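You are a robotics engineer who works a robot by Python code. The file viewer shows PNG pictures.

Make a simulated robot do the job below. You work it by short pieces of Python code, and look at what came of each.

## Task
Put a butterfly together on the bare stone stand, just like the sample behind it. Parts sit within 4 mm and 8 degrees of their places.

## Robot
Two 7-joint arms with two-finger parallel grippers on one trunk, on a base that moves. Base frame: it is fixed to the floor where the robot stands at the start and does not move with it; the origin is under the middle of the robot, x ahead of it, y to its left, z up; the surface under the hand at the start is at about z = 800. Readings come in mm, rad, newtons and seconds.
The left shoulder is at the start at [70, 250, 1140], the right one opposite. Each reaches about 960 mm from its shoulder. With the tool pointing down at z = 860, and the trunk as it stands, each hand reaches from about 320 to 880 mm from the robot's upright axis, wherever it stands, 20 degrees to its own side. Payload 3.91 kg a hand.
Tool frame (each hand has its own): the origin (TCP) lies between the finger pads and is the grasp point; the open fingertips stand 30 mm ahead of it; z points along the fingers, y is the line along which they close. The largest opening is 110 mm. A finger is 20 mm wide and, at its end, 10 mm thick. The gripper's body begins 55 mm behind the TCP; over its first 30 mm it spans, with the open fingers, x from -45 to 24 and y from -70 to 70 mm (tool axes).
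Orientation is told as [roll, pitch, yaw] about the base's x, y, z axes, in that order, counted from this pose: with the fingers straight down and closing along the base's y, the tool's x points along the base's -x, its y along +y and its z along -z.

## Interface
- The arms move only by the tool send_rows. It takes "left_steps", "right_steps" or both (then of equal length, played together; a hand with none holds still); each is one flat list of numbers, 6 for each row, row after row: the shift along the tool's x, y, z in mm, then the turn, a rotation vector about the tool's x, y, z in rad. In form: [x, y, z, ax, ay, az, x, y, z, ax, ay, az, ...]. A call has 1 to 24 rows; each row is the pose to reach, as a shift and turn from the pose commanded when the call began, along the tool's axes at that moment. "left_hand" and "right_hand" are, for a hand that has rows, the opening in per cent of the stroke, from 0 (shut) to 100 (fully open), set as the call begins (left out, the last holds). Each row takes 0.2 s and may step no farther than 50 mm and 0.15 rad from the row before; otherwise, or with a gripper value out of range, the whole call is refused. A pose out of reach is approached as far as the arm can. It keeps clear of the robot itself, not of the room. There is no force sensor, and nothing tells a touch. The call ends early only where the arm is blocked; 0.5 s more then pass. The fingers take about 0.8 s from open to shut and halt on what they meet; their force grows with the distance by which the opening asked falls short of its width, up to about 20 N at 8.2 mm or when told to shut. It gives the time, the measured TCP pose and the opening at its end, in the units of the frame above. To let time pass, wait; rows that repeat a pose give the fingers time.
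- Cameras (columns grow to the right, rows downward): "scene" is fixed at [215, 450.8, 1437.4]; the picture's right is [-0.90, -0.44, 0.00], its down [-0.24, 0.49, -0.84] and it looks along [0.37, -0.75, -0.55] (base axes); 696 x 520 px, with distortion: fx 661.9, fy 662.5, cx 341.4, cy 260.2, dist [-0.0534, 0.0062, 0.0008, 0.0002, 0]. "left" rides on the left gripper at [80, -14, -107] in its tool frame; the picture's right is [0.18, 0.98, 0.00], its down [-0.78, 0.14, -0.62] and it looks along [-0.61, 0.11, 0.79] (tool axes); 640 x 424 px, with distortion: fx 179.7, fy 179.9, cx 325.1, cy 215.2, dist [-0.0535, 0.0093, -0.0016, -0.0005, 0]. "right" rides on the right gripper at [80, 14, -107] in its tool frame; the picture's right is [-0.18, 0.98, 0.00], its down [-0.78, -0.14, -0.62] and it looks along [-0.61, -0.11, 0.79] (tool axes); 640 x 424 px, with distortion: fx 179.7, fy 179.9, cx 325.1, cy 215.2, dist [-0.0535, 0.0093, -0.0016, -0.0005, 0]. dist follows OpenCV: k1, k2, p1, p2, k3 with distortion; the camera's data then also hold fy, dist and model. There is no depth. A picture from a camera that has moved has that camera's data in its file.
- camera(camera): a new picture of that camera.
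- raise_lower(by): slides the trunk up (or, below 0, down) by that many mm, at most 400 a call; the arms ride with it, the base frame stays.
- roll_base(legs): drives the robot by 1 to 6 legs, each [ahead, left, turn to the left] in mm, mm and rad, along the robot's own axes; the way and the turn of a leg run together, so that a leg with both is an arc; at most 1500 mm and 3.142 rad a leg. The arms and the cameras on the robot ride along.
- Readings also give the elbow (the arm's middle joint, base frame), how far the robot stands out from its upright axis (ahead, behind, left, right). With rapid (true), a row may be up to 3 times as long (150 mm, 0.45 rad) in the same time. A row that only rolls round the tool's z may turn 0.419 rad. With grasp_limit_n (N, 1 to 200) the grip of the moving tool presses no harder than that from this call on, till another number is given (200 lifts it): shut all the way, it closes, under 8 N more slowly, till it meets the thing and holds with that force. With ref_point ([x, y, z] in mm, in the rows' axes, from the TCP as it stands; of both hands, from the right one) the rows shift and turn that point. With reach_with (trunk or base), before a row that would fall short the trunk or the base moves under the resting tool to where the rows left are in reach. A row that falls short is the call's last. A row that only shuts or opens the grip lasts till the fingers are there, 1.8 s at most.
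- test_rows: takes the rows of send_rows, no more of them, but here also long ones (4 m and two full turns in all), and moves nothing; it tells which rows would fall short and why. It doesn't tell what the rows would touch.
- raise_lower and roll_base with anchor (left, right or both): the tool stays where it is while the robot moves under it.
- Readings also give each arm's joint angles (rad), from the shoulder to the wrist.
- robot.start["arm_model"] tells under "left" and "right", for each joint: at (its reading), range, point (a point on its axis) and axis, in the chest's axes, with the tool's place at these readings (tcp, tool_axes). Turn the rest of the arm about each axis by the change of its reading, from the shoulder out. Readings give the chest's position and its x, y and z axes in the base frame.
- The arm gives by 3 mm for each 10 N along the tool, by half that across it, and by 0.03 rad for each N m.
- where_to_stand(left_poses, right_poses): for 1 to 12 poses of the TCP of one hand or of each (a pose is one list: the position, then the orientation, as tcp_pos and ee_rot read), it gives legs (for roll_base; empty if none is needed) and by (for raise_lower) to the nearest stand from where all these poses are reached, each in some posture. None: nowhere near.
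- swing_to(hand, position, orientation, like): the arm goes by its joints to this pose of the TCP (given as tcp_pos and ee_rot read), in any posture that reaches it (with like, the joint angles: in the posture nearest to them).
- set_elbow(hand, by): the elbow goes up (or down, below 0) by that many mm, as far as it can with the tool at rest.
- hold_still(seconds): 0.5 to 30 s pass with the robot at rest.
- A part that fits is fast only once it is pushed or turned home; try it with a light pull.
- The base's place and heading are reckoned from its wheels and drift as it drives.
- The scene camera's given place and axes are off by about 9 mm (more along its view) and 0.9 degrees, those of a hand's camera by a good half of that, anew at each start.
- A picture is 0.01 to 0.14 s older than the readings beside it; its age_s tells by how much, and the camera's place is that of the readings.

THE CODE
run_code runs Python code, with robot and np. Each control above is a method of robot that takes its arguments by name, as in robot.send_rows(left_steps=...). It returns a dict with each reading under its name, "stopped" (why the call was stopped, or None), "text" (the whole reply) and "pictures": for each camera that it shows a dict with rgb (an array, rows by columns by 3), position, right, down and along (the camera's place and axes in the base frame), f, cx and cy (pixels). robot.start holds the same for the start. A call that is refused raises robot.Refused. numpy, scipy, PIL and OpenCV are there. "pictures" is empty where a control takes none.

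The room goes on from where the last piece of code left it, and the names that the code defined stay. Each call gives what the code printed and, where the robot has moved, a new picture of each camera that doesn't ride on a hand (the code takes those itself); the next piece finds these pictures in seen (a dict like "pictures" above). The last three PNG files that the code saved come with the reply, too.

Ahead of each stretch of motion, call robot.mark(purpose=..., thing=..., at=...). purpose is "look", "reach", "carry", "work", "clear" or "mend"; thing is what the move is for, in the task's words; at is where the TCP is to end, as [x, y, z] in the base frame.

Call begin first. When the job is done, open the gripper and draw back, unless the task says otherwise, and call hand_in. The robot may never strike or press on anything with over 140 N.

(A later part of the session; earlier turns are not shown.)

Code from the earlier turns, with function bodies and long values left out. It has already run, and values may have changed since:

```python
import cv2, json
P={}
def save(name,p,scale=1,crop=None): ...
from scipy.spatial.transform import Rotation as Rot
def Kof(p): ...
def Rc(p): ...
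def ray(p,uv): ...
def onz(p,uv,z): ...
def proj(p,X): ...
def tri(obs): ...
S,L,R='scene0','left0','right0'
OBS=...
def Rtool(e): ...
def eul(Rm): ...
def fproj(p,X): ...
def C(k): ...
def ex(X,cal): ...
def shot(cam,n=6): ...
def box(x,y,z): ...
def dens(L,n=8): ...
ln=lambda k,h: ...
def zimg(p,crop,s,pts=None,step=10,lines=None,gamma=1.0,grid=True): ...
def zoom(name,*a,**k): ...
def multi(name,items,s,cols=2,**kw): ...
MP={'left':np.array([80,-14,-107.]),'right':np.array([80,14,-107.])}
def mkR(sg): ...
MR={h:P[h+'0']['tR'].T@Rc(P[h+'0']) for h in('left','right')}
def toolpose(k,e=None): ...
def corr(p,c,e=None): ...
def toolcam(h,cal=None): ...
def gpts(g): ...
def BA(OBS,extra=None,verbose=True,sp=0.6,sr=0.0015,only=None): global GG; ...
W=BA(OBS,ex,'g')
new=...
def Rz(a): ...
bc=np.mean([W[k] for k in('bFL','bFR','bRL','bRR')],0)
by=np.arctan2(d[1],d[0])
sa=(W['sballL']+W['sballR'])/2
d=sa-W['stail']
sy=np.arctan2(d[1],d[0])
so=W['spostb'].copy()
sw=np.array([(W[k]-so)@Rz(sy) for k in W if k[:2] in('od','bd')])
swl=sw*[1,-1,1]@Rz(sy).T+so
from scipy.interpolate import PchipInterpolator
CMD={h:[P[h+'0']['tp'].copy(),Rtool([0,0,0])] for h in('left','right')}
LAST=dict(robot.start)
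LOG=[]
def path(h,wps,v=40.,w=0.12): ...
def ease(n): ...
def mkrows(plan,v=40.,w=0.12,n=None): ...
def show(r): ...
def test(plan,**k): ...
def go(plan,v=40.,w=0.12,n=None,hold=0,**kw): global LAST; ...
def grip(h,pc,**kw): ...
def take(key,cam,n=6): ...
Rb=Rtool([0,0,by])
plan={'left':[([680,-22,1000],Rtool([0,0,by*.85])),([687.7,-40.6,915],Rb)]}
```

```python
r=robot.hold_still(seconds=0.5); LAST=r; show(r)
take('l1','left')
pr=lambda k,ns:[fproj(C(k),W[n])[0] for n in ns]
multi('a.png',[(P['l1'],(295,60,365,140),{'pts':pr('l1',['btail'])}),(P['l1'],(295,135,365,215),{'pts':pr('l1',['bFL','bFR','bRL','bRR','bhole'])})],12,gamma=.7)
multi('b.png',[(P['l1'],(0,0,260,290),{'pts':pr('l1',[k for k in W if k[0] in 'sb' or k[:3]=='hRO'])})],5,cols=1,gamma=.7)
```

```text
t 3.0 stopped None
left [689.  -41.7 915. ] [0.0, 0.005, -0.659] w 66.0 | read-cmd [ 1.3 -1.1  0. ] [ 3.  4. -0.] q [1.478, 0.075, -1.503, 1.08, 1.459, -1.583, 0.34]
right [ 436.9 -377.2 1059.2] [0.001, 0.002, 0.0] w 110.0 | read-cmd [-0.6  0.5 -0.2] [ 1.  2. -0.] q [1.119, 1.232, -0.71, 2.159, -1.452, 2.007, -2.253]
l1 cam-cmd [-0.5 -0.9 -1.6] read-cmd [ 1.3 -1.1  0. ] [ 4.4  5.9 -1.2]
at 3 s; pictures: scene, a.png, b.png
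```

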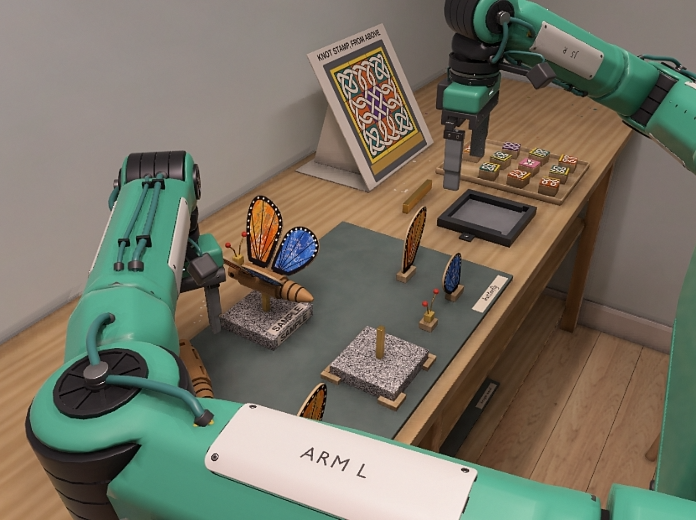

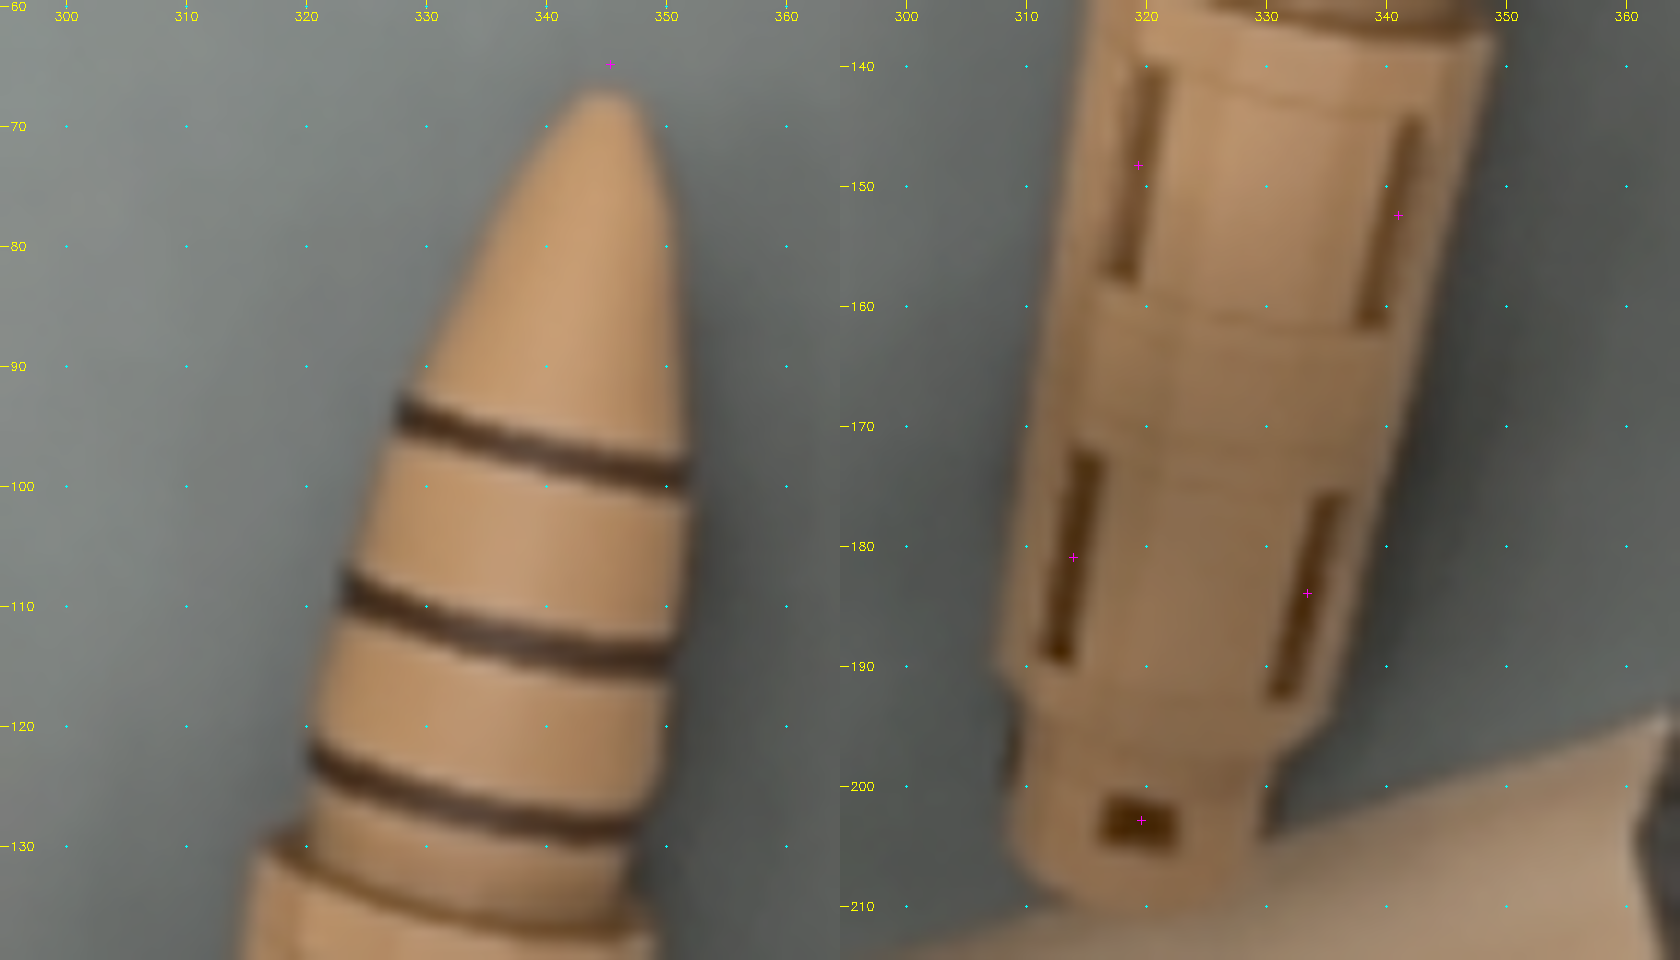

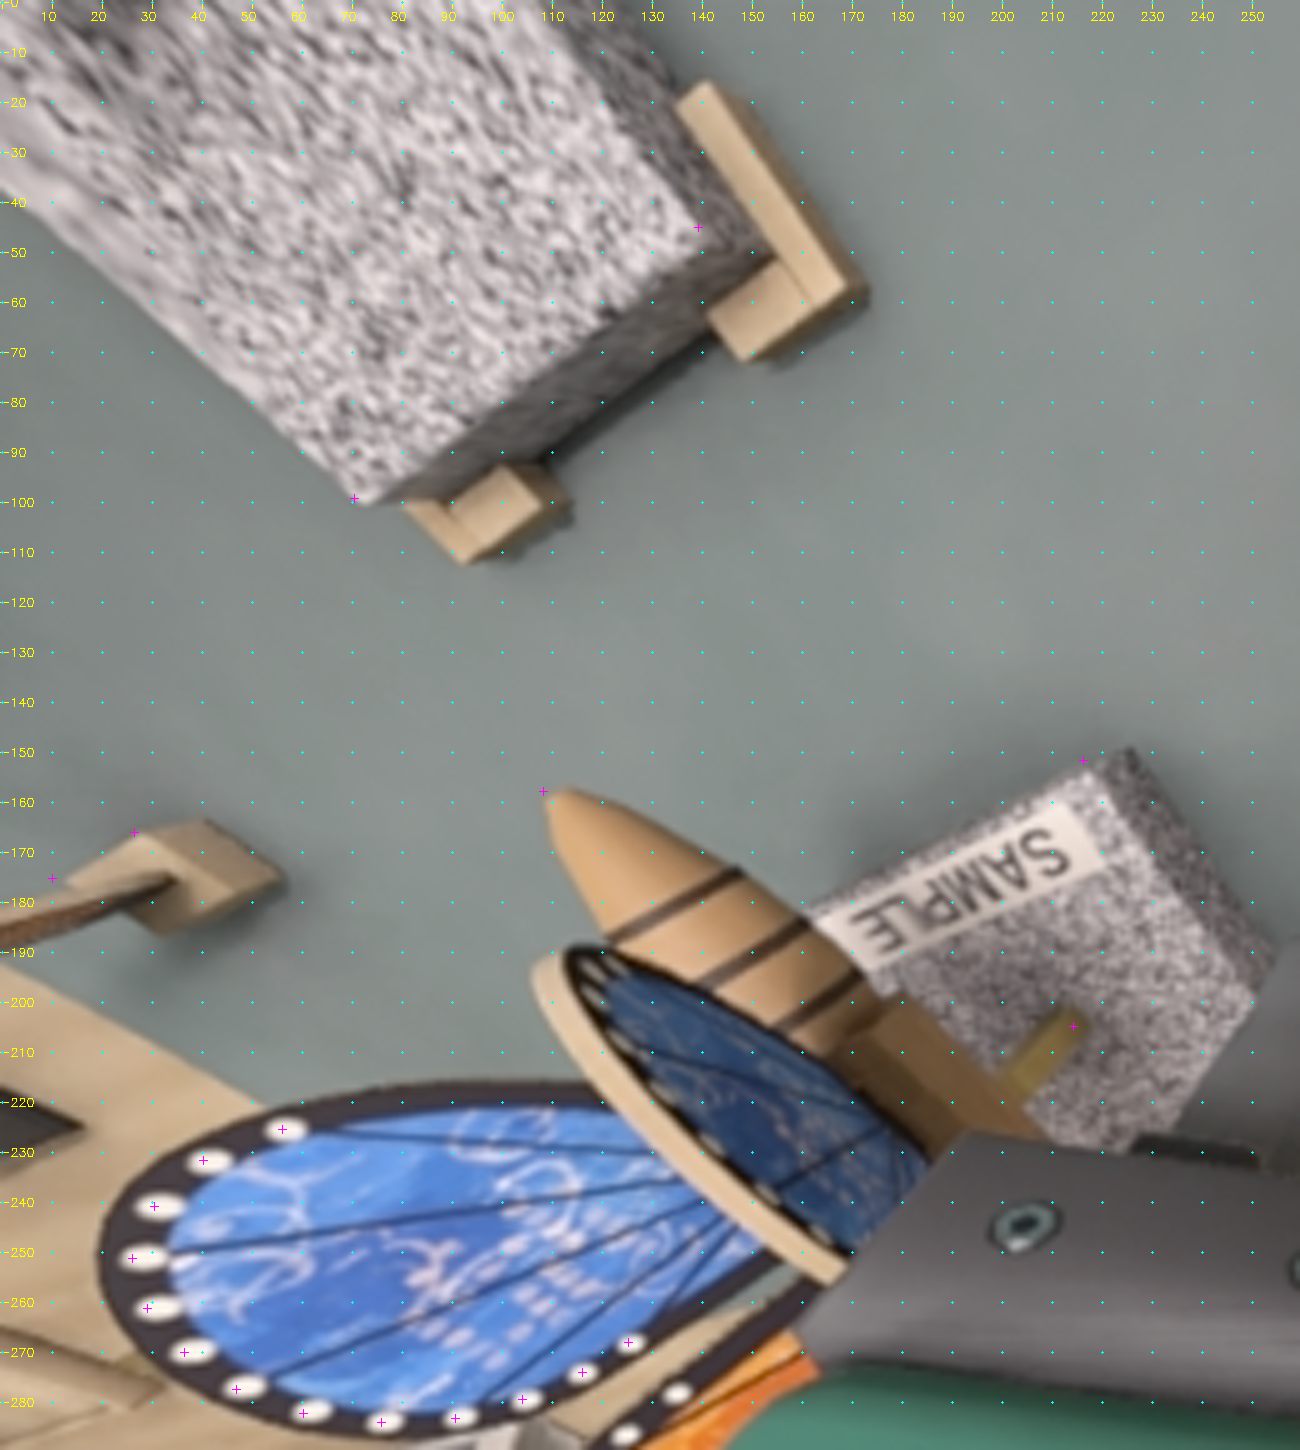

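```python
def blob(k,uv,r=5,dark=False,frac=.5):
    g=P[k]['rgb'].astype(float).min(2) if not dark else -P[k]['rgb'].astype(float).mean(2)
    u,v=int(round(uv[0])),int(round(uv[1])); x0,y0=max(u-r,0),max(v-r,0)
    a=g[y0:v+r+1,x0:u+r+1]; a=cv2.resize(a,None,fx=4,fy=4,interpolation=cv2.INTER_CUBIC)
    cy,cx=int((uv[1]-y0+.5)*4),int((uv[0]-x0+.5)*4); w_=a[max(cy-5,0):cy+6,max(cx-5,0):cx+6]
    iy,ix=np.unravel_index(w_.argmax(),w_.shape); iy+=max(cy-5,0); ix+=max(cx-5,0)
    t=a.min()+(a[iy,ix]-a.min())*frac
    n,lab=cv2.connectedComponents((a>t).astype(np.uint8)); m=lab==lab[iy,ix]
    yy,xx=np.nonzero(m); wt=a[m]-t
    return ((xx*wt).sum()/wt.sum()+.5)/4-.5+x0,((yy*wt).sum()/wt.sum()+.5)/4-.5+y0
for i,uv in enumerate([(125.6,268.2),(116.1,274),(104.5,279.5),(91.6,283.2),(76.8,283.9),(62,281.7),(48.8,277),(38,269.8),(31.2,261),(28.7,251.1),(32,241),(42,232),(57,225.6)]):
    OBS['bd%d'%i]['l1']=blob('l1',uv,5,frac=.6)
for k in OBS:
    if k[:2] in('od','bd'):
        for c in (S,L):
            b=blob(c,OBS[k][c],2,frac=.65)
            if np.hypot(*(np.array(b)-OBS[k][c]))<.7: OBS[k][c]=b
OBS.update(new); del OBS['sLtip']
OBS['bRR']['l1']=(319.3,149.1);OBS['bRL']['l1']=(340.4,153.05);OBS['bFR']['l1']=(313.8,181.2);OBS['bFL']['l1']=(333.2,184.5);OBS['bhole']['l1']=(319.4,203.1)
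OBS['stFL']['l1']=(140.3,46);OBS['stFR']['l1']=(73,100.6);OBS['matFL']['l1']=(469,162.3);OBS['spostb']['l1']=(214,204)
OBS['hRO_NL']['l1']=(27,166.4);OBS['hRO_NR']['l1']=(12,176)
for k in('btail','stail','sstNL','sstFL'): OBS.pop(k)
OBS['brFL']={S:(320.7,372.7),L:(215.5,41.3),'l1':(168.8,55.8)}
zoom('a.png',P['l1'],(440,140,500,185),12)
W=BA(OBS,ex,only=('bF','bR','bh','st','sp','mat','br','post'))
```

```text
cost 60.2 dof 193
{'scene': array([-4.389,  7.095, -3.389,  0.   , -0.005, -0.002]), 'left': array([ 1.162,  2.902,  4.577,  0.007, -0.012, -0.009]), 'right': array([ 1.386,  3.158,  2.39 , -0.001, -0.004,  0.006])} 
sd [1.511 1.299 1.485 0.001 0.002 0.001 0.165 0.431 0.635 0.002 0.001 0.001 0.208 0.438 0.644 0.002 0.002 0.001] 
g [  9.509  55.559  30.001  23.352 -64.037  45.588  25.055  24.553   6.424 -87.903]
l1 [-0.2  0.2  0.2] [-0.4  0.8  0.5]
left0 [-0.1 -0.3  0.3] [-0.8  0.7  0.4]
right0 [ 0.2  0.  -0.3] [ 0.1 -0.4 -1.2]
matFR [ 698.4 -520.7  806.8] [1.3 1.4 1.1] {'scene0': [0.1, -0.1], 'right0': [0.2, 0.1]}
matNR [ 362.9 -482.5  806.8] [0.9 1.1 1.1] {'scene0': [-0.3, -0.2], 'right0': [-0.1, -0.3]}
matFL [769.5 113.8 806.9] [0.9 0.8 1.1] {'scene0': [-0.6, -0.6], 'right0': [-0.4, -0.2], 'left0': [0.0, 0.3], 'l1': [-0.5, -1.5]}
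stFL [ 526.  -130.2  828.5] [0.6 0.5 0.9] {'scene0': [-0.5, -0.3], 'left0': [0.1, -0.3], 'right0': [-0.2, -1.0], 'l1': [0.0, 0.1]}
stFR [ 516.1 -229.1  828.5] [0.6 0.7 0.9] {'scene0': [-0.2, 0.1], 'left0': [0.5, 0.3], 'right0': [-0.8, -0.0], 'l1': [-0.3, -0.1]}
stNR [ 417.  -219.3  828.4] [0.7 0.7 0.9] {'scene0': [0.0, -0.4], 'right0': [0.3, -0.1]}
stNL [ 428.1 -120.8  828.6] [0.7 0.7 0.9] {'scene0': [-0.2, 0.1], 'right0': [-0.2, -0.3]}
post [ 472.5 -173.9  879.9] [0.7 0.7 1. ] {'scene0': [-0.0, -0.0], 'right0': [-0.0, -0.0]}
bhole [724.  -69.2 837.8] [1.2 1.  1.9] {'scene0': [0.3, 0.0], 'left0': [0.2, 0.1], 'l1': [0.1, 0.1]}
bFL [709.1 -43.3 837.6] [1.  0.8 1.6] {'scene0': [0.2, 0.0], 'left0': [0.0, 0.1], 'l1': [0.1, 0.1]}
bFR [695.6 -60.9 837.4] [0.9 0.8 1.7] {'scene0': [0.0, 0.0], 'left0': [-0.0, -0.2], 'l1': [0.1, 0.1]}
bRL [680.3 -21.1 838.6] [0.8 0.6 1.4] {'scene0': [0.2, 0.1], 'left0': [-0.2, -0.2], 'l1': [0.2, 0.1]}
bRR [667.1 -38.3 837.9] [0.7 0.6 1.1] {'scene0': [0.4, 0.1], 'left0': [-0.0, 0.2], 'right0': [0.1, 0.1], 'l1': [0.1, 0.1]}
spostb [ 667.2 -196.7  829.2] [1.  1.7 1.9] {'scene0': [0.3, -0.1], 'left0': [0.6, -0.3], 'l1': [0.0, 0.4]}
brFL [ 536.5 -121.8  816.4] [0.6 0.7 1.2] {'scene0': [-0.8, 0.6], 'left0': [-0.1, -0.4], 'l1': [-0.2, 0.2]}
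at 3 s; pictures: a.png
```

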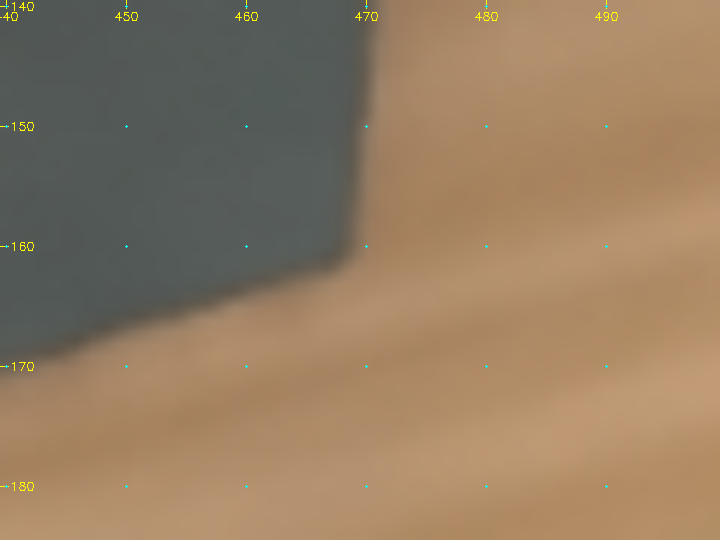

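```python
OBS['matFL']['l1']=(468.7,161.6)
bc=np.mean([W[k] for k in('bFL','bFR','bRL','bRR')],0); d=W['bFL']+W['bFR']-W['bRL']-W['bRR']+(W['bhole']-bc); by=np.arctan2(d[1],d[0]); print(bc,np.degrees(by))
for k in('bFL','bFR','bRL','bRR','bhole'): print(k,(W[k]-bc)@Rz(by))
c=C('l1')
for n,uv in dict(RRr=(320.9,139.9),RRf=(317.8,158.1),RLr=(342.2,144),RLf=(338.6,161.9),FRr=(315.2,172),FRf=(312.5,189.9),FLr=(335.3,175.5),FLf=(331.2,193),h1=(316.4,200.7),h2=(322.8,201.6),h3=(322.3,205.7),h4=(316,204.8)).items(): print(n,(onz(c,uv,837.8)-bc)@Rz(by))
for n,uv in dict(tail=(345,67.3),r1R=(327.4,93.7),r1L=(352,99),r2R=(322.8,108),r2L=(350.6,114.5),r3R=(320,122),r3L=(347.5,128.5),thR=(315.7,130),thL=(349,137),thR2=(307.3,189),thL2=(335.5,193.5)).items(): print(n,(onz(c,uv,824.5)-bc)@Rz(by))
```

```text
[688.018 -40.901 837.883] -38.10397868567042
bFL [18.04  11.088 -0.258]
bFR [ 18.337 -11.054  -0.468]
bRL [-18.349  10.829   0.717]
bRR [-18.028 -10.863   0.01 ]
bhole [45.763 -0.068 -0.082]
RRr [-27.1   -10.91   -0.083]
RRf [ -8.7   -10.979  -0.083]
RLr [-27.23   10.342  -0.083]
RLf [-8.832 10.966 -0.083]
FRr [  6.913 -11.296  -0.083]
FRf [ 29.221 -11.031  -0.083]
FLr [ 6.758 10.89  -0.083]
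FLf [29.098 10.952 -0.083]
h1 [42.902 -4.332 -0.083]
h2 [42.68   3.441 -0.083]
h3 [48.66   3.887 -0.083]
h4 [48.845 -3.895 -0.083]
tail [-87.158  -0.761 -13.383]
r1R [-65.224 -11.905 -13.383]
r1L [-65.406  11.329 -13.383]
r2R [-52.982 -14.001 -13.383]
r2L [-52.575  13.424 -13.383]
r3R [-40.389 -14.567 -13.383]
r3L [-39.69   13.666 -13.383]
thR [-32.242 -17.608 -13.383]
thL [-32.034  17.254 -13.383]
thR2 [ 36.736 -17.394 -13.383]
thL2 [ 36.291  18.106 -13.383]
at 3 s; pictures: none, as the robot has not moved
```

```python
Rb=Rtool([0,0,by])
r=go({'left':[([687.8,-40.1,841.6],Rb)]},v=30,left_hand=48)
take('l2','left')
r=grip('left',0)
take('l3','left')
multi('a.png',[(P['l2'],(250,40,410,250)),(P['l3'],(250,40,410,250))],5,gamma=.7)
```

```text
t 4.0 stopped None
left [688.9 -41.6 841.9] [-0.001, 0.004, -0.659] w 53.0 | read-cmd [ 1.1 -1.5  0.3] [2. 4. 6.] q [1.377, 0.066, -1.531, 1.044, 1.389, -1.496, 0.319]
right [ 436.6 -377.4 1059.2] [0.001, 0.002, 0.0] w 110.0 | read-cmd [-0.9  0.3 -0.2] [ 1.  2. -0.] q [1.117, 1.234, -0.71, 2.159, -1.452, 2.007, -2.253]
l2 cam-cmd [-1.  -0.1  0. ] read-cmd [ 1.1 -1.5  0.3] [1.2 4.3 4.4]
t 5.6 stopped None
left [687.4 -39.7 842.1] [0.001, 0.004, -0.662] w 33.7 | read-cmd [-0.4  0.4  0.5] [3. 3. 3.] q [1.393, 0.07, -1.552, 1.051, 1.412, -1.489, 0.325]
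right [ 436.7 -377.6 1059.1] [0.001, 0.002, 0.0] w 110.0 | read-cmd [-0.8  0.1 -0.3] [ 1.  2. -0.] q [1.122, 1.232, -0.709, 2.157, -1.449, 2.012, -2.251]
l3 cam-cmd [-2.7 -0.  -0.7] read-cmd [-0.4  0.4  0.5] [4.6 4.2 4.6]
at 6 s; pictures: scene, a.png
```

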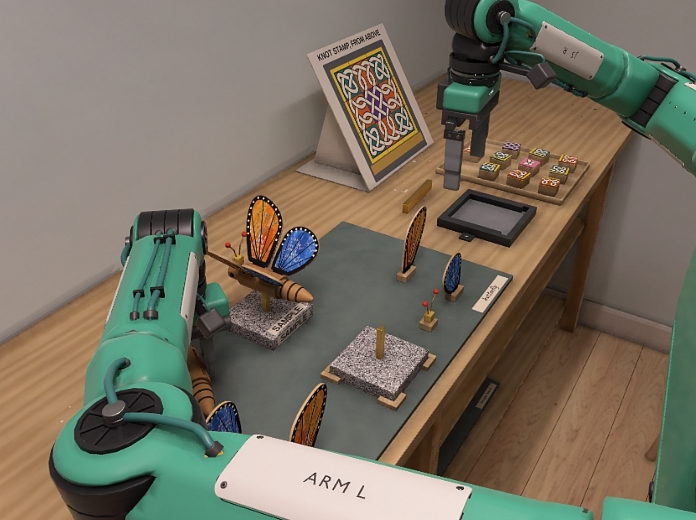

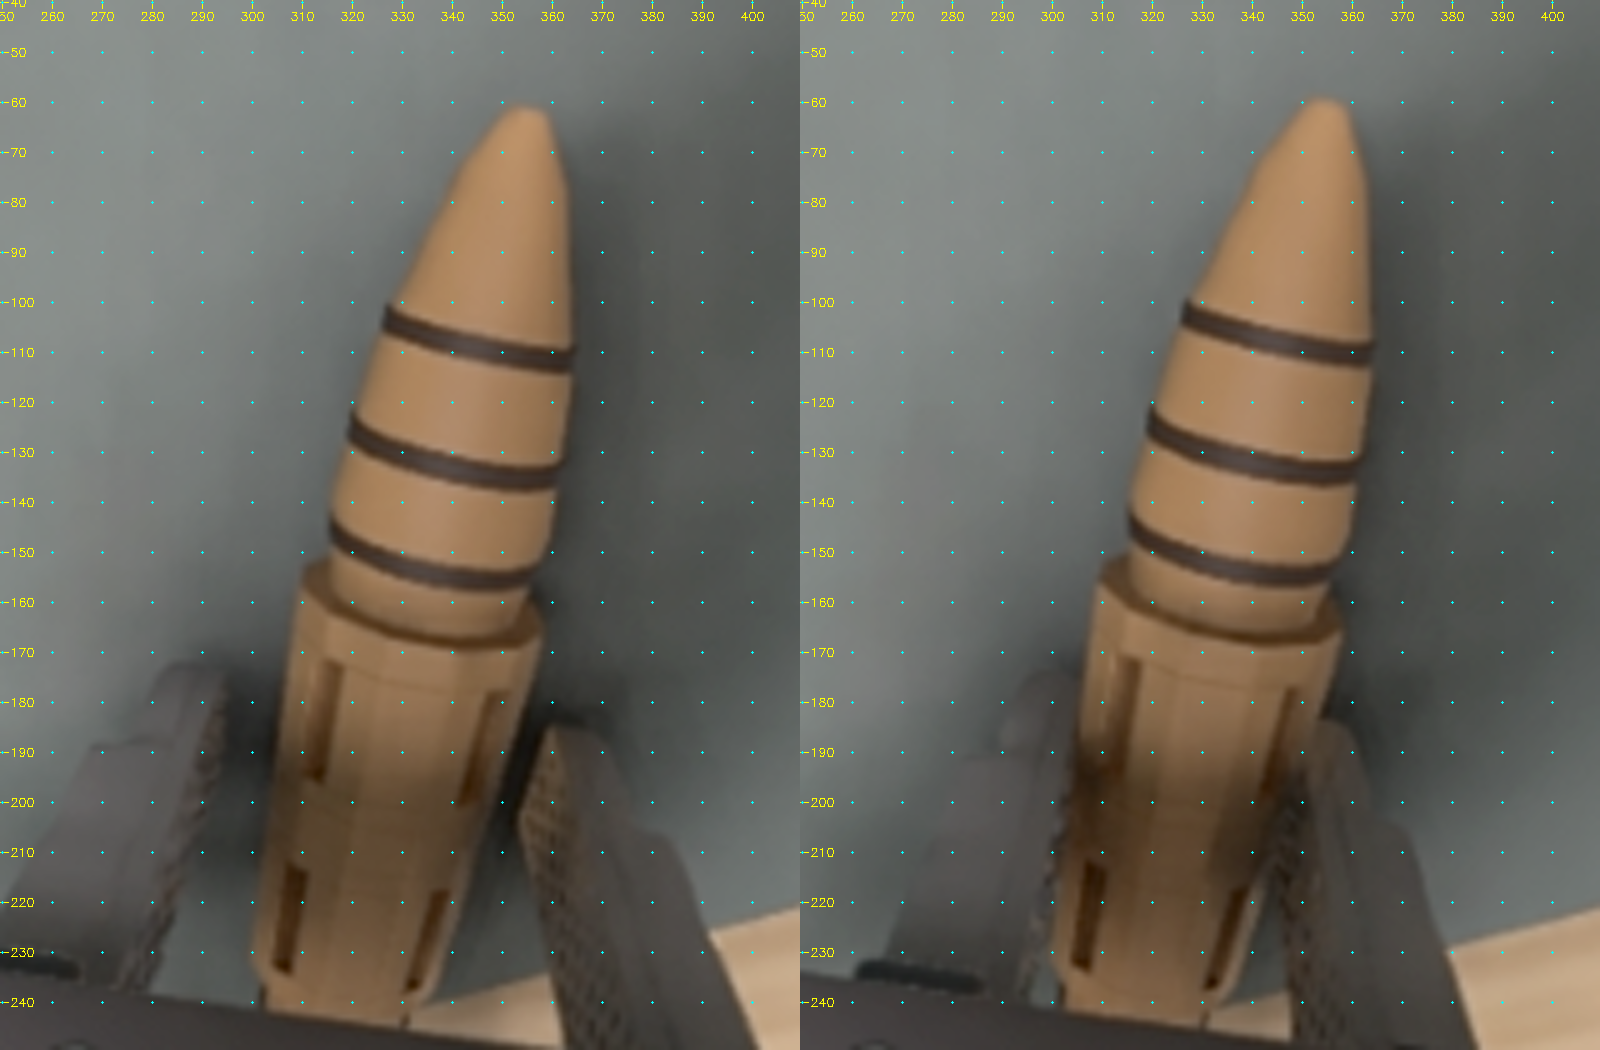

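```python
robot.mark(purpose='carry',thing='butterfly body',at=[472.5,-174,901])
YS=np.radians(-6.2)
plan={'left':[([686,-39,900],Rb),([640,-42,990],Rtool([0,0,by*.9])),([545,-95,995],Rtool([0,0,np.radians(-14)])),([485,-120,945],Rtool([0,0,YS]))]}
r=go(plan,hold=1)
take('l4','left'); take('s4','scene'); take('r4','right')
save('a.png',P['l4'],2); save('b.png',P['r4'],2)
```

```text
t 8.2 stopped None
left [ 483.8 -119.5  945.4] [0.002, 0.002, -0.113] w 33.7 | read-cmd [-1.2  0.5  0.4] [ 2.  2. -5.] q [1.487, 0.052, -1.494, 1.655, 1.491, -1.653, 1.484]
right [ 436.6 -377.4 1059.1] [0.001, 0.002, 0.0] w 110.0 | read-cmd [-0.9  0.3 -0.3] [ 1.  2. -0.] q [1.117, 1.232, -0.71, 2.159, -1.454, 2.005, -2.253]
l4 cam-cmd [-3.3  1.2 -0.1] read-cmd [-1.2  0.5  0.4] [ 4.6  2.3 -3.1]
r4 cam-cmd [ 0.6 -0.3  0.1] read-cmd [-0.9  0.3 -0.3] [1.  2.7 0.5]
at 8 s; pictures: scene, a.png, b.png
```

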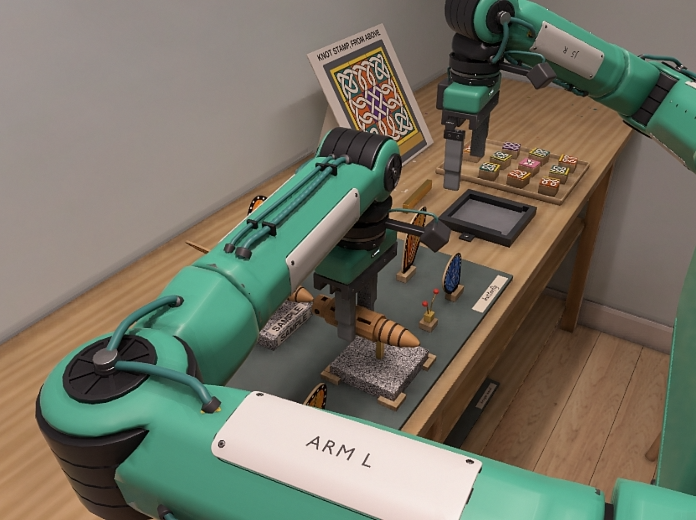

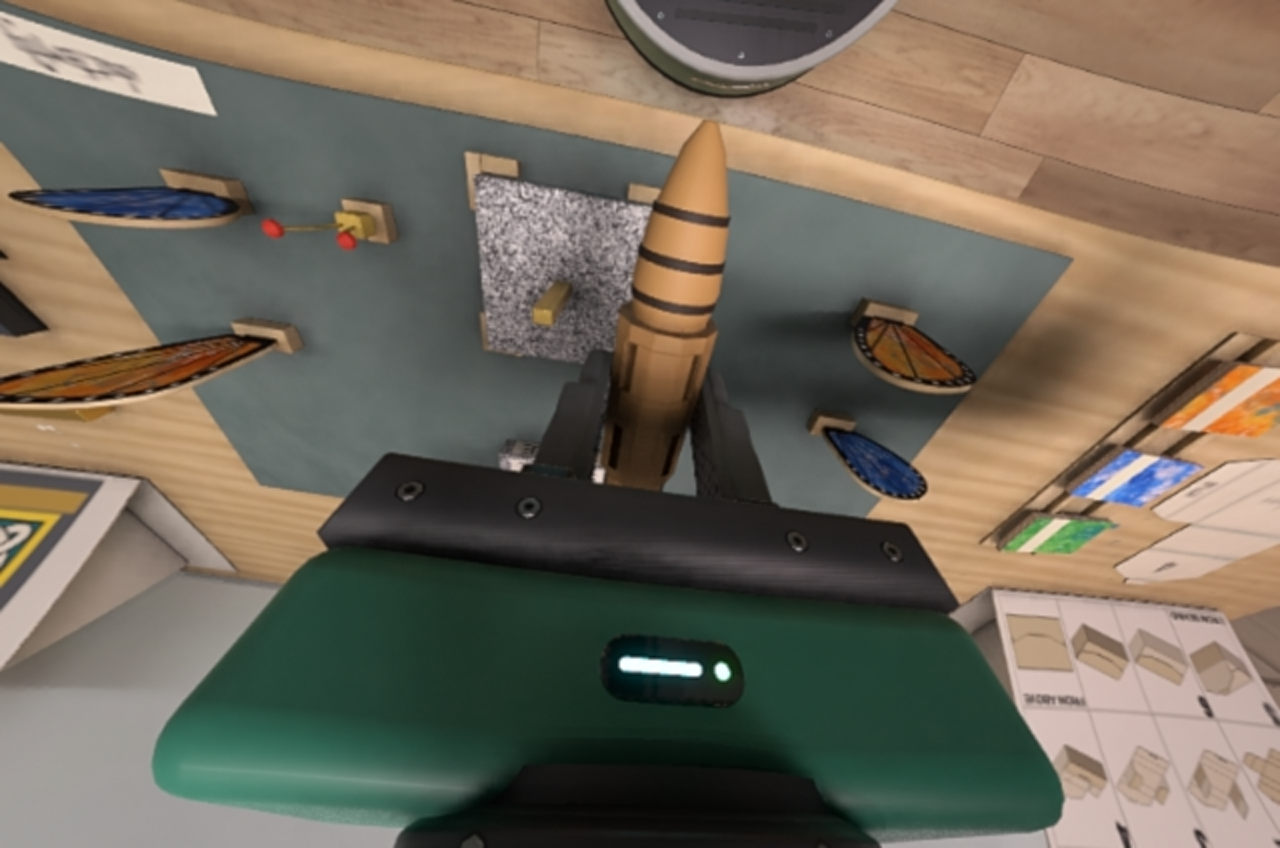

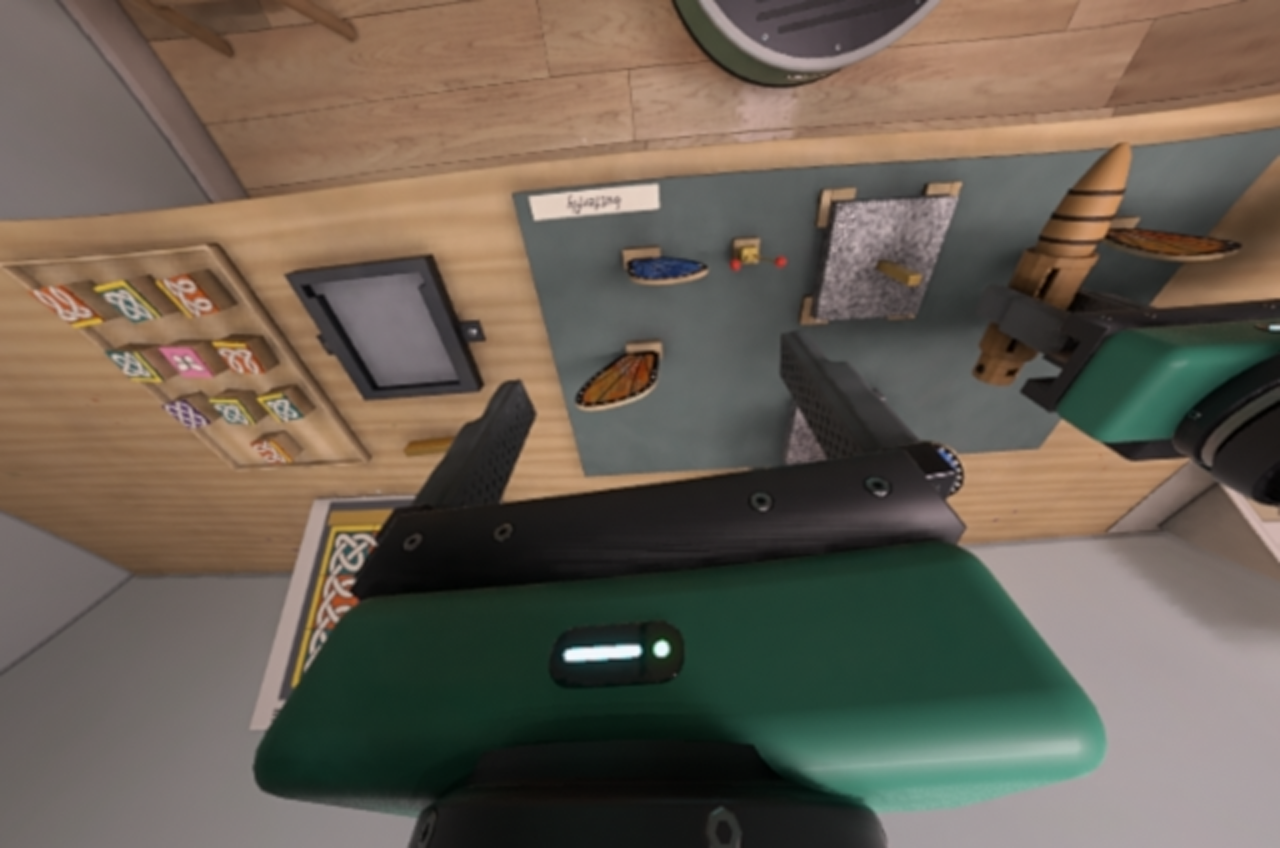

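```python
multi('a.png',[(P['l4'],(228,70,335,190),{'pts':pr('l4',['post','stFL','stFR','stNR','stNL'])})],10,cols=1,gamma=.8)
multi('b.png',[(P['l4'],(70,78,205,185),{'pts':pr('l4',[k for k in W if k[0]=='h' or k[:4]=='ball'])}),(P['l4'],(395,115,545,255),{'s':6,'pts':pr('l4',[k for k in W if k[0]=='h' or k[:3]=='mat'])})],7,gamma=.8)
multi('c.png',[(P['l4'],(295,145,365,250)),(P['l3'],(295,145,365,250))],11,gamma=.55)
```

```text
at 8 s; pictures: a.png, b.png, c.png
```

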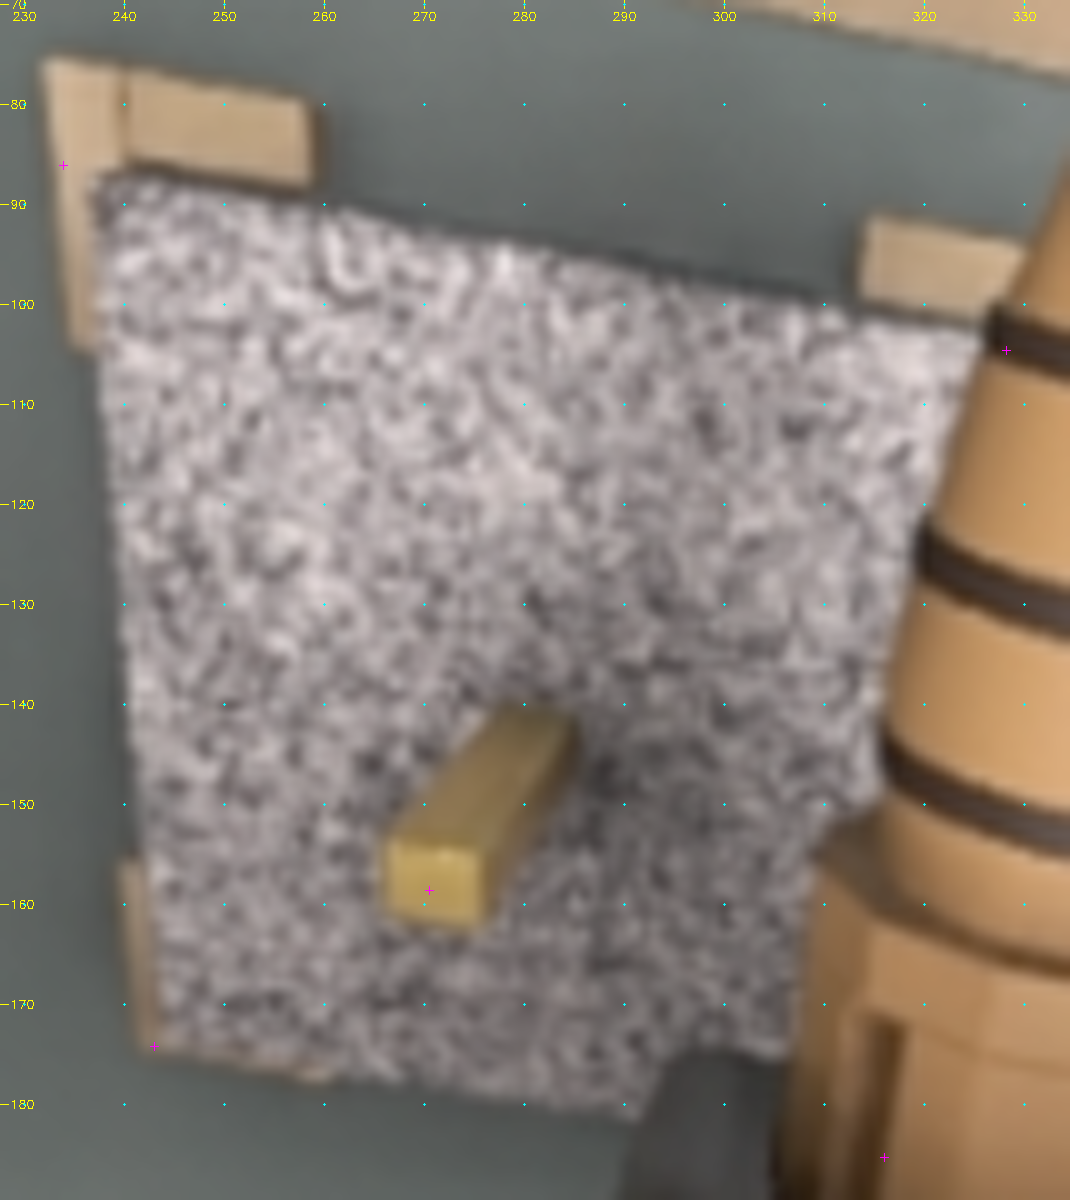

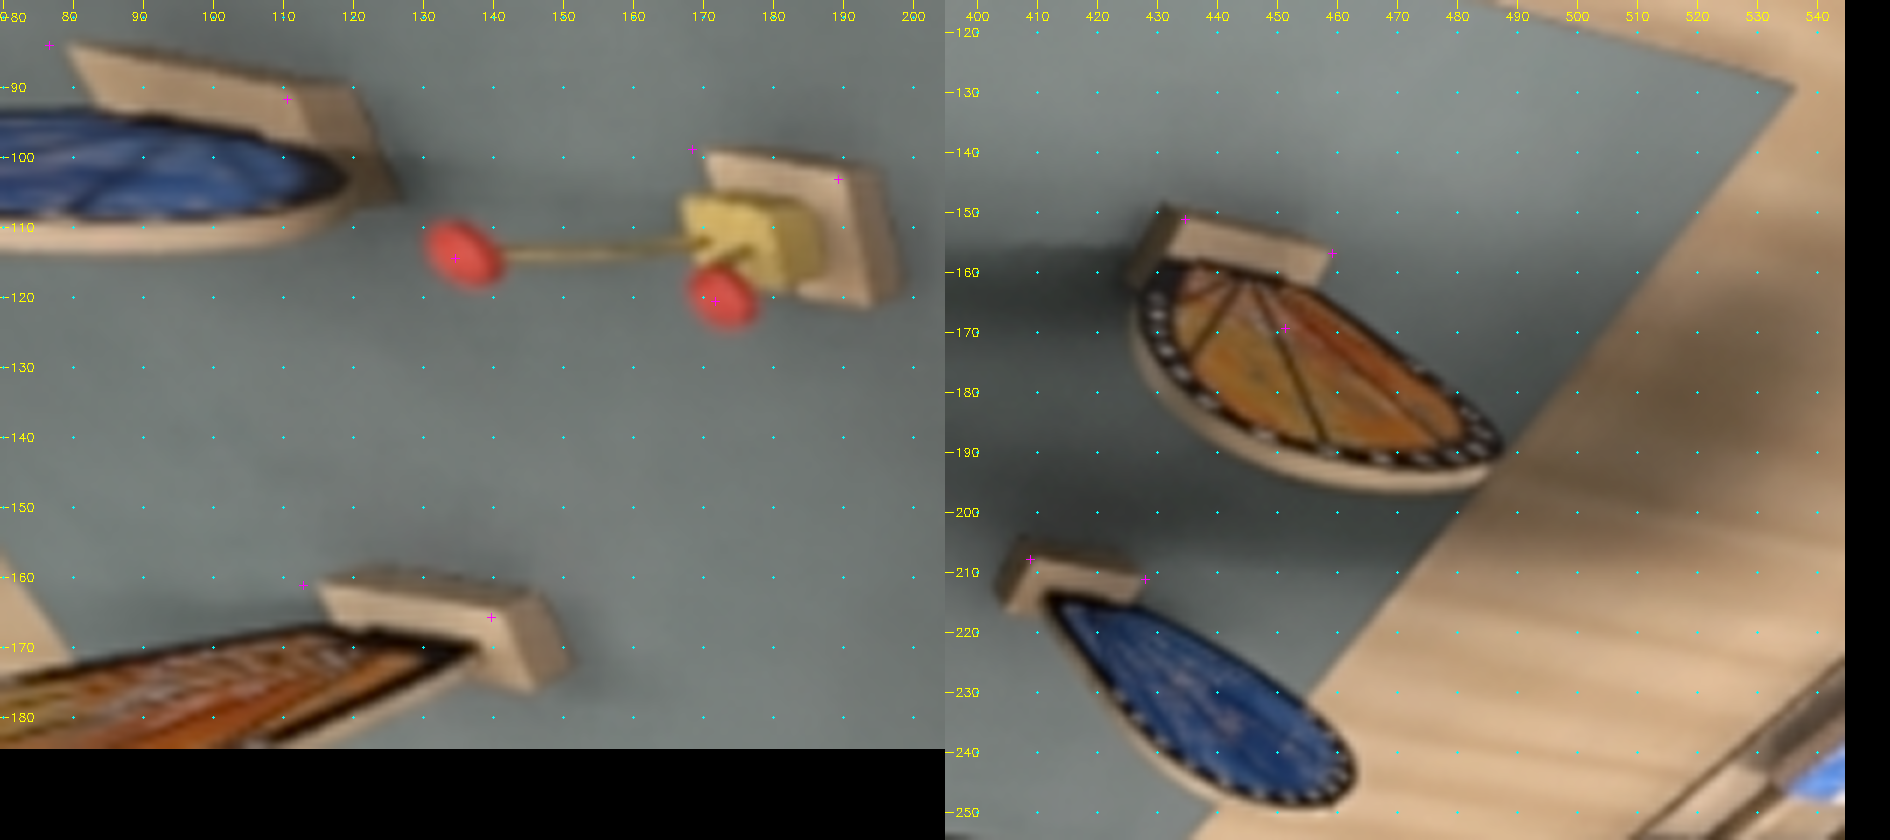

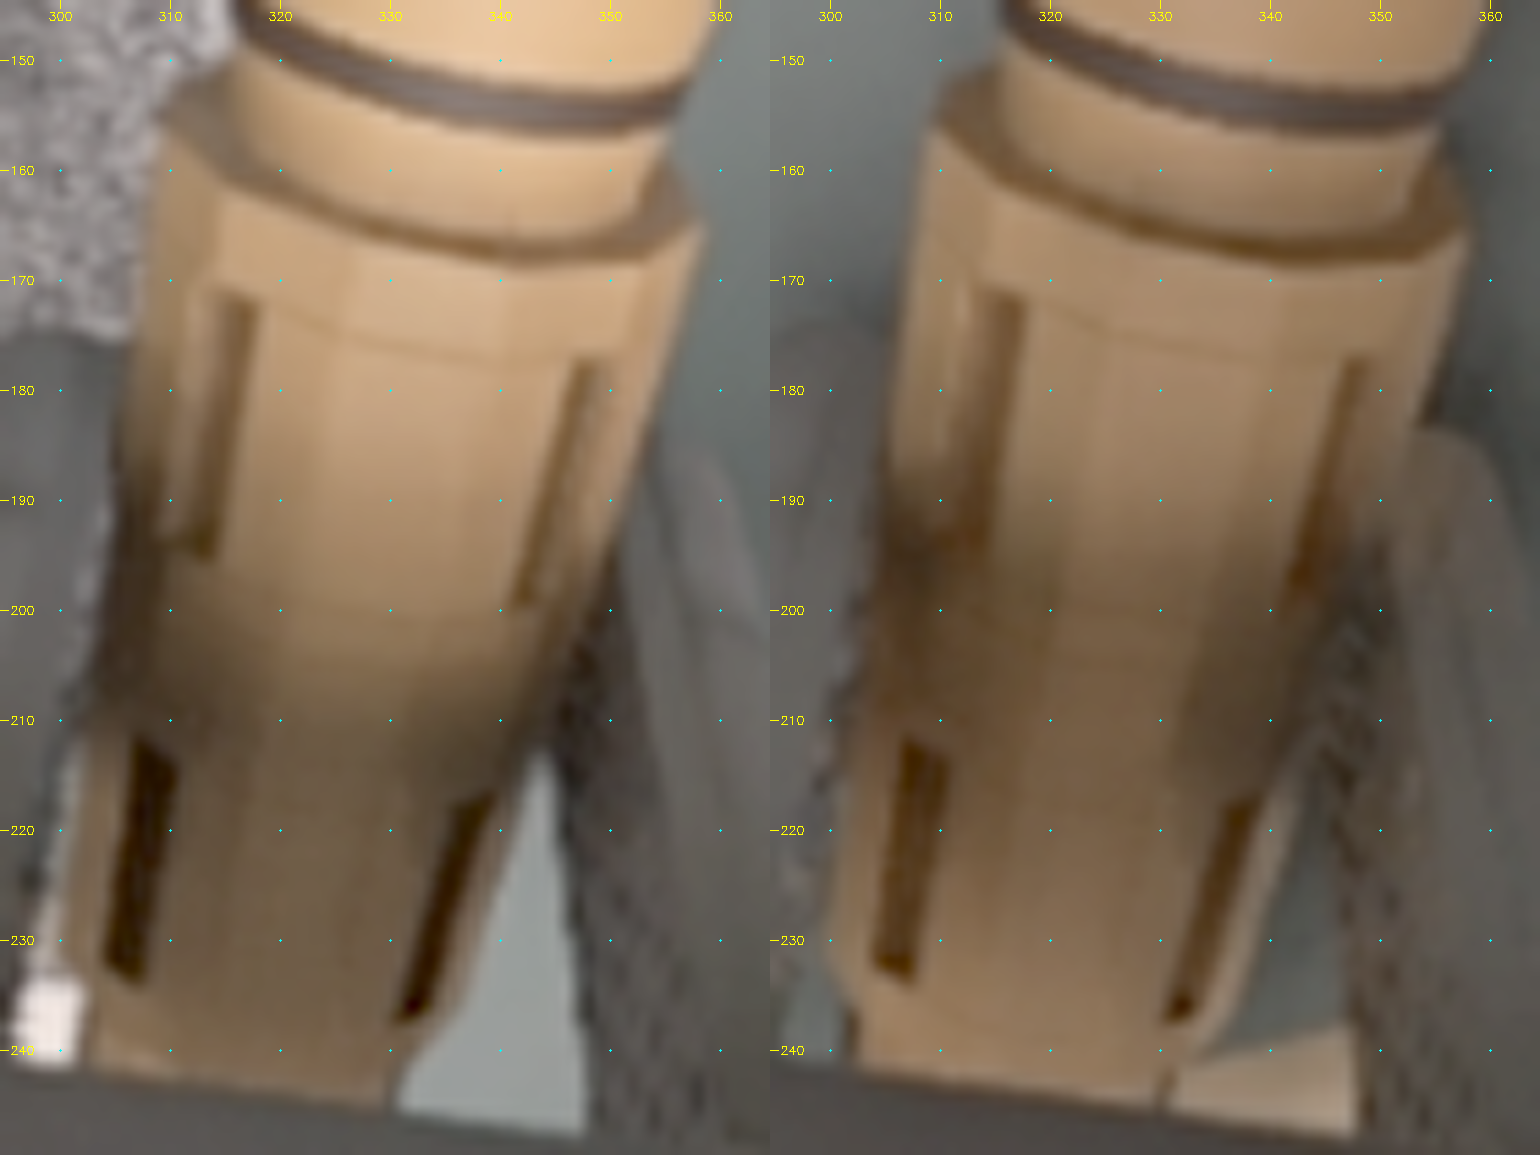

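```python
for n,uv in dict(post=(271,158.1),stNR=(236.2,86.7),stFR=(243.6,173.8),ballR=(135.8,113.7),ballL=(172.8,120),hRB_NR=(79,83.7),hRB_NL=(111,90.3),hA_NR=(170,99),hA_NL=(190,102.3),hRO_NR=(114.7,160.7),hRO_NL=(140.8,165.4),hLO_NR=(434.5,151),hLO_NL=(459.3,156.3),hLB_NR=(409,207.3),hLB_NL=(427.5,210.8)).items(): OBS[n]['l4']=uv
OBS['brNR']={'l4':(231.8,75.5),R:(411.3,94.3),S:(436,356)}
W=BA(OBS,ex,only=('st','post','ball','h','br','spo'))
multi('a.png',[(P['s4'],(285,265,430,365))],10,cols=1,gamma=.7)
multi('b.png',[(P['r4'],(475,65,585,200))],8,cols=1,gamma=.7)
multi('c.png',[(P['l2'],(295,160,365,250))],13,cols=1,gamma=.6)
```

```text
cost 65.9 dof 226
{'scene': array([-4.079,  7.157, -3.872, -0.   , -0.006, -0.002]), 'left': array([ 1.144,  2.916,  4.463,  0.007, -0.012, -0.01 ]), 'right': array([ 1.428,  3.194,  2.285, -0.   , -0.004,  0.007])} 
sd [1.416 1.268 1.382 0.001 0.002 0.001 0.157 0.425 0.625 0.002 0.001 0.001 0.205 0.433 0.634 0.002 0.002 0.001] 
g [  9.517  55.59   30.006  23.339 -64.087  45.643  25.085  24.507   6.441 -87.969]
l1 [-0.1  0.3 -0.1] [0.2 0.5 0.4]
l4 [ 0.  -0.3  0.7] [-1.   0.   0.2]
left0 [-0.1 -0.2  0.2] [-0.5  0.6  0.4]
right0 [ 0.1  0.1 -0.6] [ 0.1 -0.4 -1.3]
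stFL [ 526.  -130.2  828.1] [0.5 0.5 0.8] {'scene0': [-0.5, -0.4], 'left0': [0.1, -0.3], 'right0': [-0.2, -1.0], 'l1': [0.1, 0.1]}
stFR [ 516.1 -229.1  828.1] [0.5 0.6 0.8] {'scene0': [-0.2, 0.1], 'left0': [0.5, 0.3], 'right0': [-0.8, 0.0], 'l1': [-0.3, -0.1], 'l4': [-0.0, -0.1]}
stNR [ 417.3 -218.4  827.9] [0.6 0.6 0.9] {'scene0': [-0.5, -0.1], 'right0': [0.7, 0.1], 'l4': [-0.5, -0.3]}
stNL [ 428.  -120.7  828.1] [0.6 0.6 0.8] {'scene0': [-0.2, 0.1], 'right0': [-0.3, -0.3]}
post [ 472.4 -173.9  879.6] [0.5 0.5 0.9] {'scene0': [0.0, -0.1], 'right0': [-0.1, -0.0], 'l4': [0.1, -0.0]}
ballL [ 446.1 -273.3  861.8] [0.6 0.6 0.9] {'scene0': [-0.0, -0.1], 'right0': [-0.1, -0.2], 'l4': [0.0, 0.1]}
ballR [ 442.1 -309.   861.8] [0.6 0.7 0.9] {'scene0': [-0.2, -0.2], 'right0': [-0.1, -0.5], 'l4': [0.0, 0.1]}
hLB_NR [559.7  17.8 818.6] [0.6 0.6 0.9] {'scene0': [0.1, -0.3], 'left0': [0.1, -0.3], 'right0': [0.7, 0.7], 'l4': [-0.1, 0.1]}
hLB_NL [563.3  50.4 819.3] [0.6 0.6 0.9] {'scene0': [0.1, 0.2], 'left0': [-0.3, 0.0], 'right0': [-0.1, 0.3], 'l4': [0.2, -0.0]}
hLO_NL [473.6  56.5 819.5] [0.6 0.6 0.9] {'scene0': [0.2, 0.4], 'left0': [-0.3, 0.1], 'right0': [0.1, -0.0], 'l4': [-0.1, 0.2]}
hLO_FL [491.5  54.3 819.3] [0.7 0.6 0.9] {'scene0': [-0.2, 0.2], 'left0': [-0.4, -0.1]}
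hLO_NR [469.6  20.3 819.3] [0.6 0.6 0.9] {'scene0': [0.0, 0.0], 'right0': [-0.1, 0.1], 'l4': [0.1, -0.1]}
hRO_NL [ 516.1 -380.2  819.8] [0.6 0.8 0.9] {'scene0': [0.2, 0.4], 'right0': [-0.3, 0.4], 'l1': [0.1, -0.1], 'l4': [0.0, -0.1]}
hRO_NR [ 511.9 -417.3  819.1] [0.7 0.8 0.9] {'scene0': [-0.2, 0.0], 'right0': [0.1, 0.2], 'l1': [0.1, -0.3], 'l4': [-0.3, 0.1]}
hRB_NL [ 427.5 -366.3  819.3] [0.6 0.8 0.9] {'scene0': [1.1, -0.0], 'right0': [-0.0, 0.1], 'l4': [0.2, 0.2]}
hRB_NR [ 423.4 -399.3  819.1] [0.7 0.8 0.9] {'scene0': [0.1, 0.3], 'right0': [0.2, 0.1], 'l4': [-0.2, 0.1]}
hA_NL [ 435.4 -278.6  819.2] [0.6 0.6 0.9] {'scene0': [0.6, -0.0], 'right0': [0.1, 0.1], 'l4': [0.1, 0.2]}
hA_NR [ 432.6 -301.3  818.9] [0.6 0.7 0.9] {'scene0': [-0.1, -0.2], 'right0': [0.3, 0.2], 'l4': [-0.1, -0.2]}
spostb [ 667.4 -196.7  828.8] [0.9 1.7 1.8] {'scene0': [0.3, -0.1], 'left0': [0.6, -0.3], 'l1': [0.0, 0.3]}
brFL [ 536.5 -121.8  816. ] [0.6 0.7 1.1] {'scene0': [-0.8, 0.6], 'left0': [-0.1, -0.4], 'l1': [-0.2, 0.2]}
brNR [ 408.  -225.8  815. ] [0.6 0.6 1. ] {'l4': [0.3, -0.1], 'right0': [-0.2, 0.0], 'scene0': [-0.0, -0.3]}
at 8 s; pictures: a.png, b.png, c.png
```

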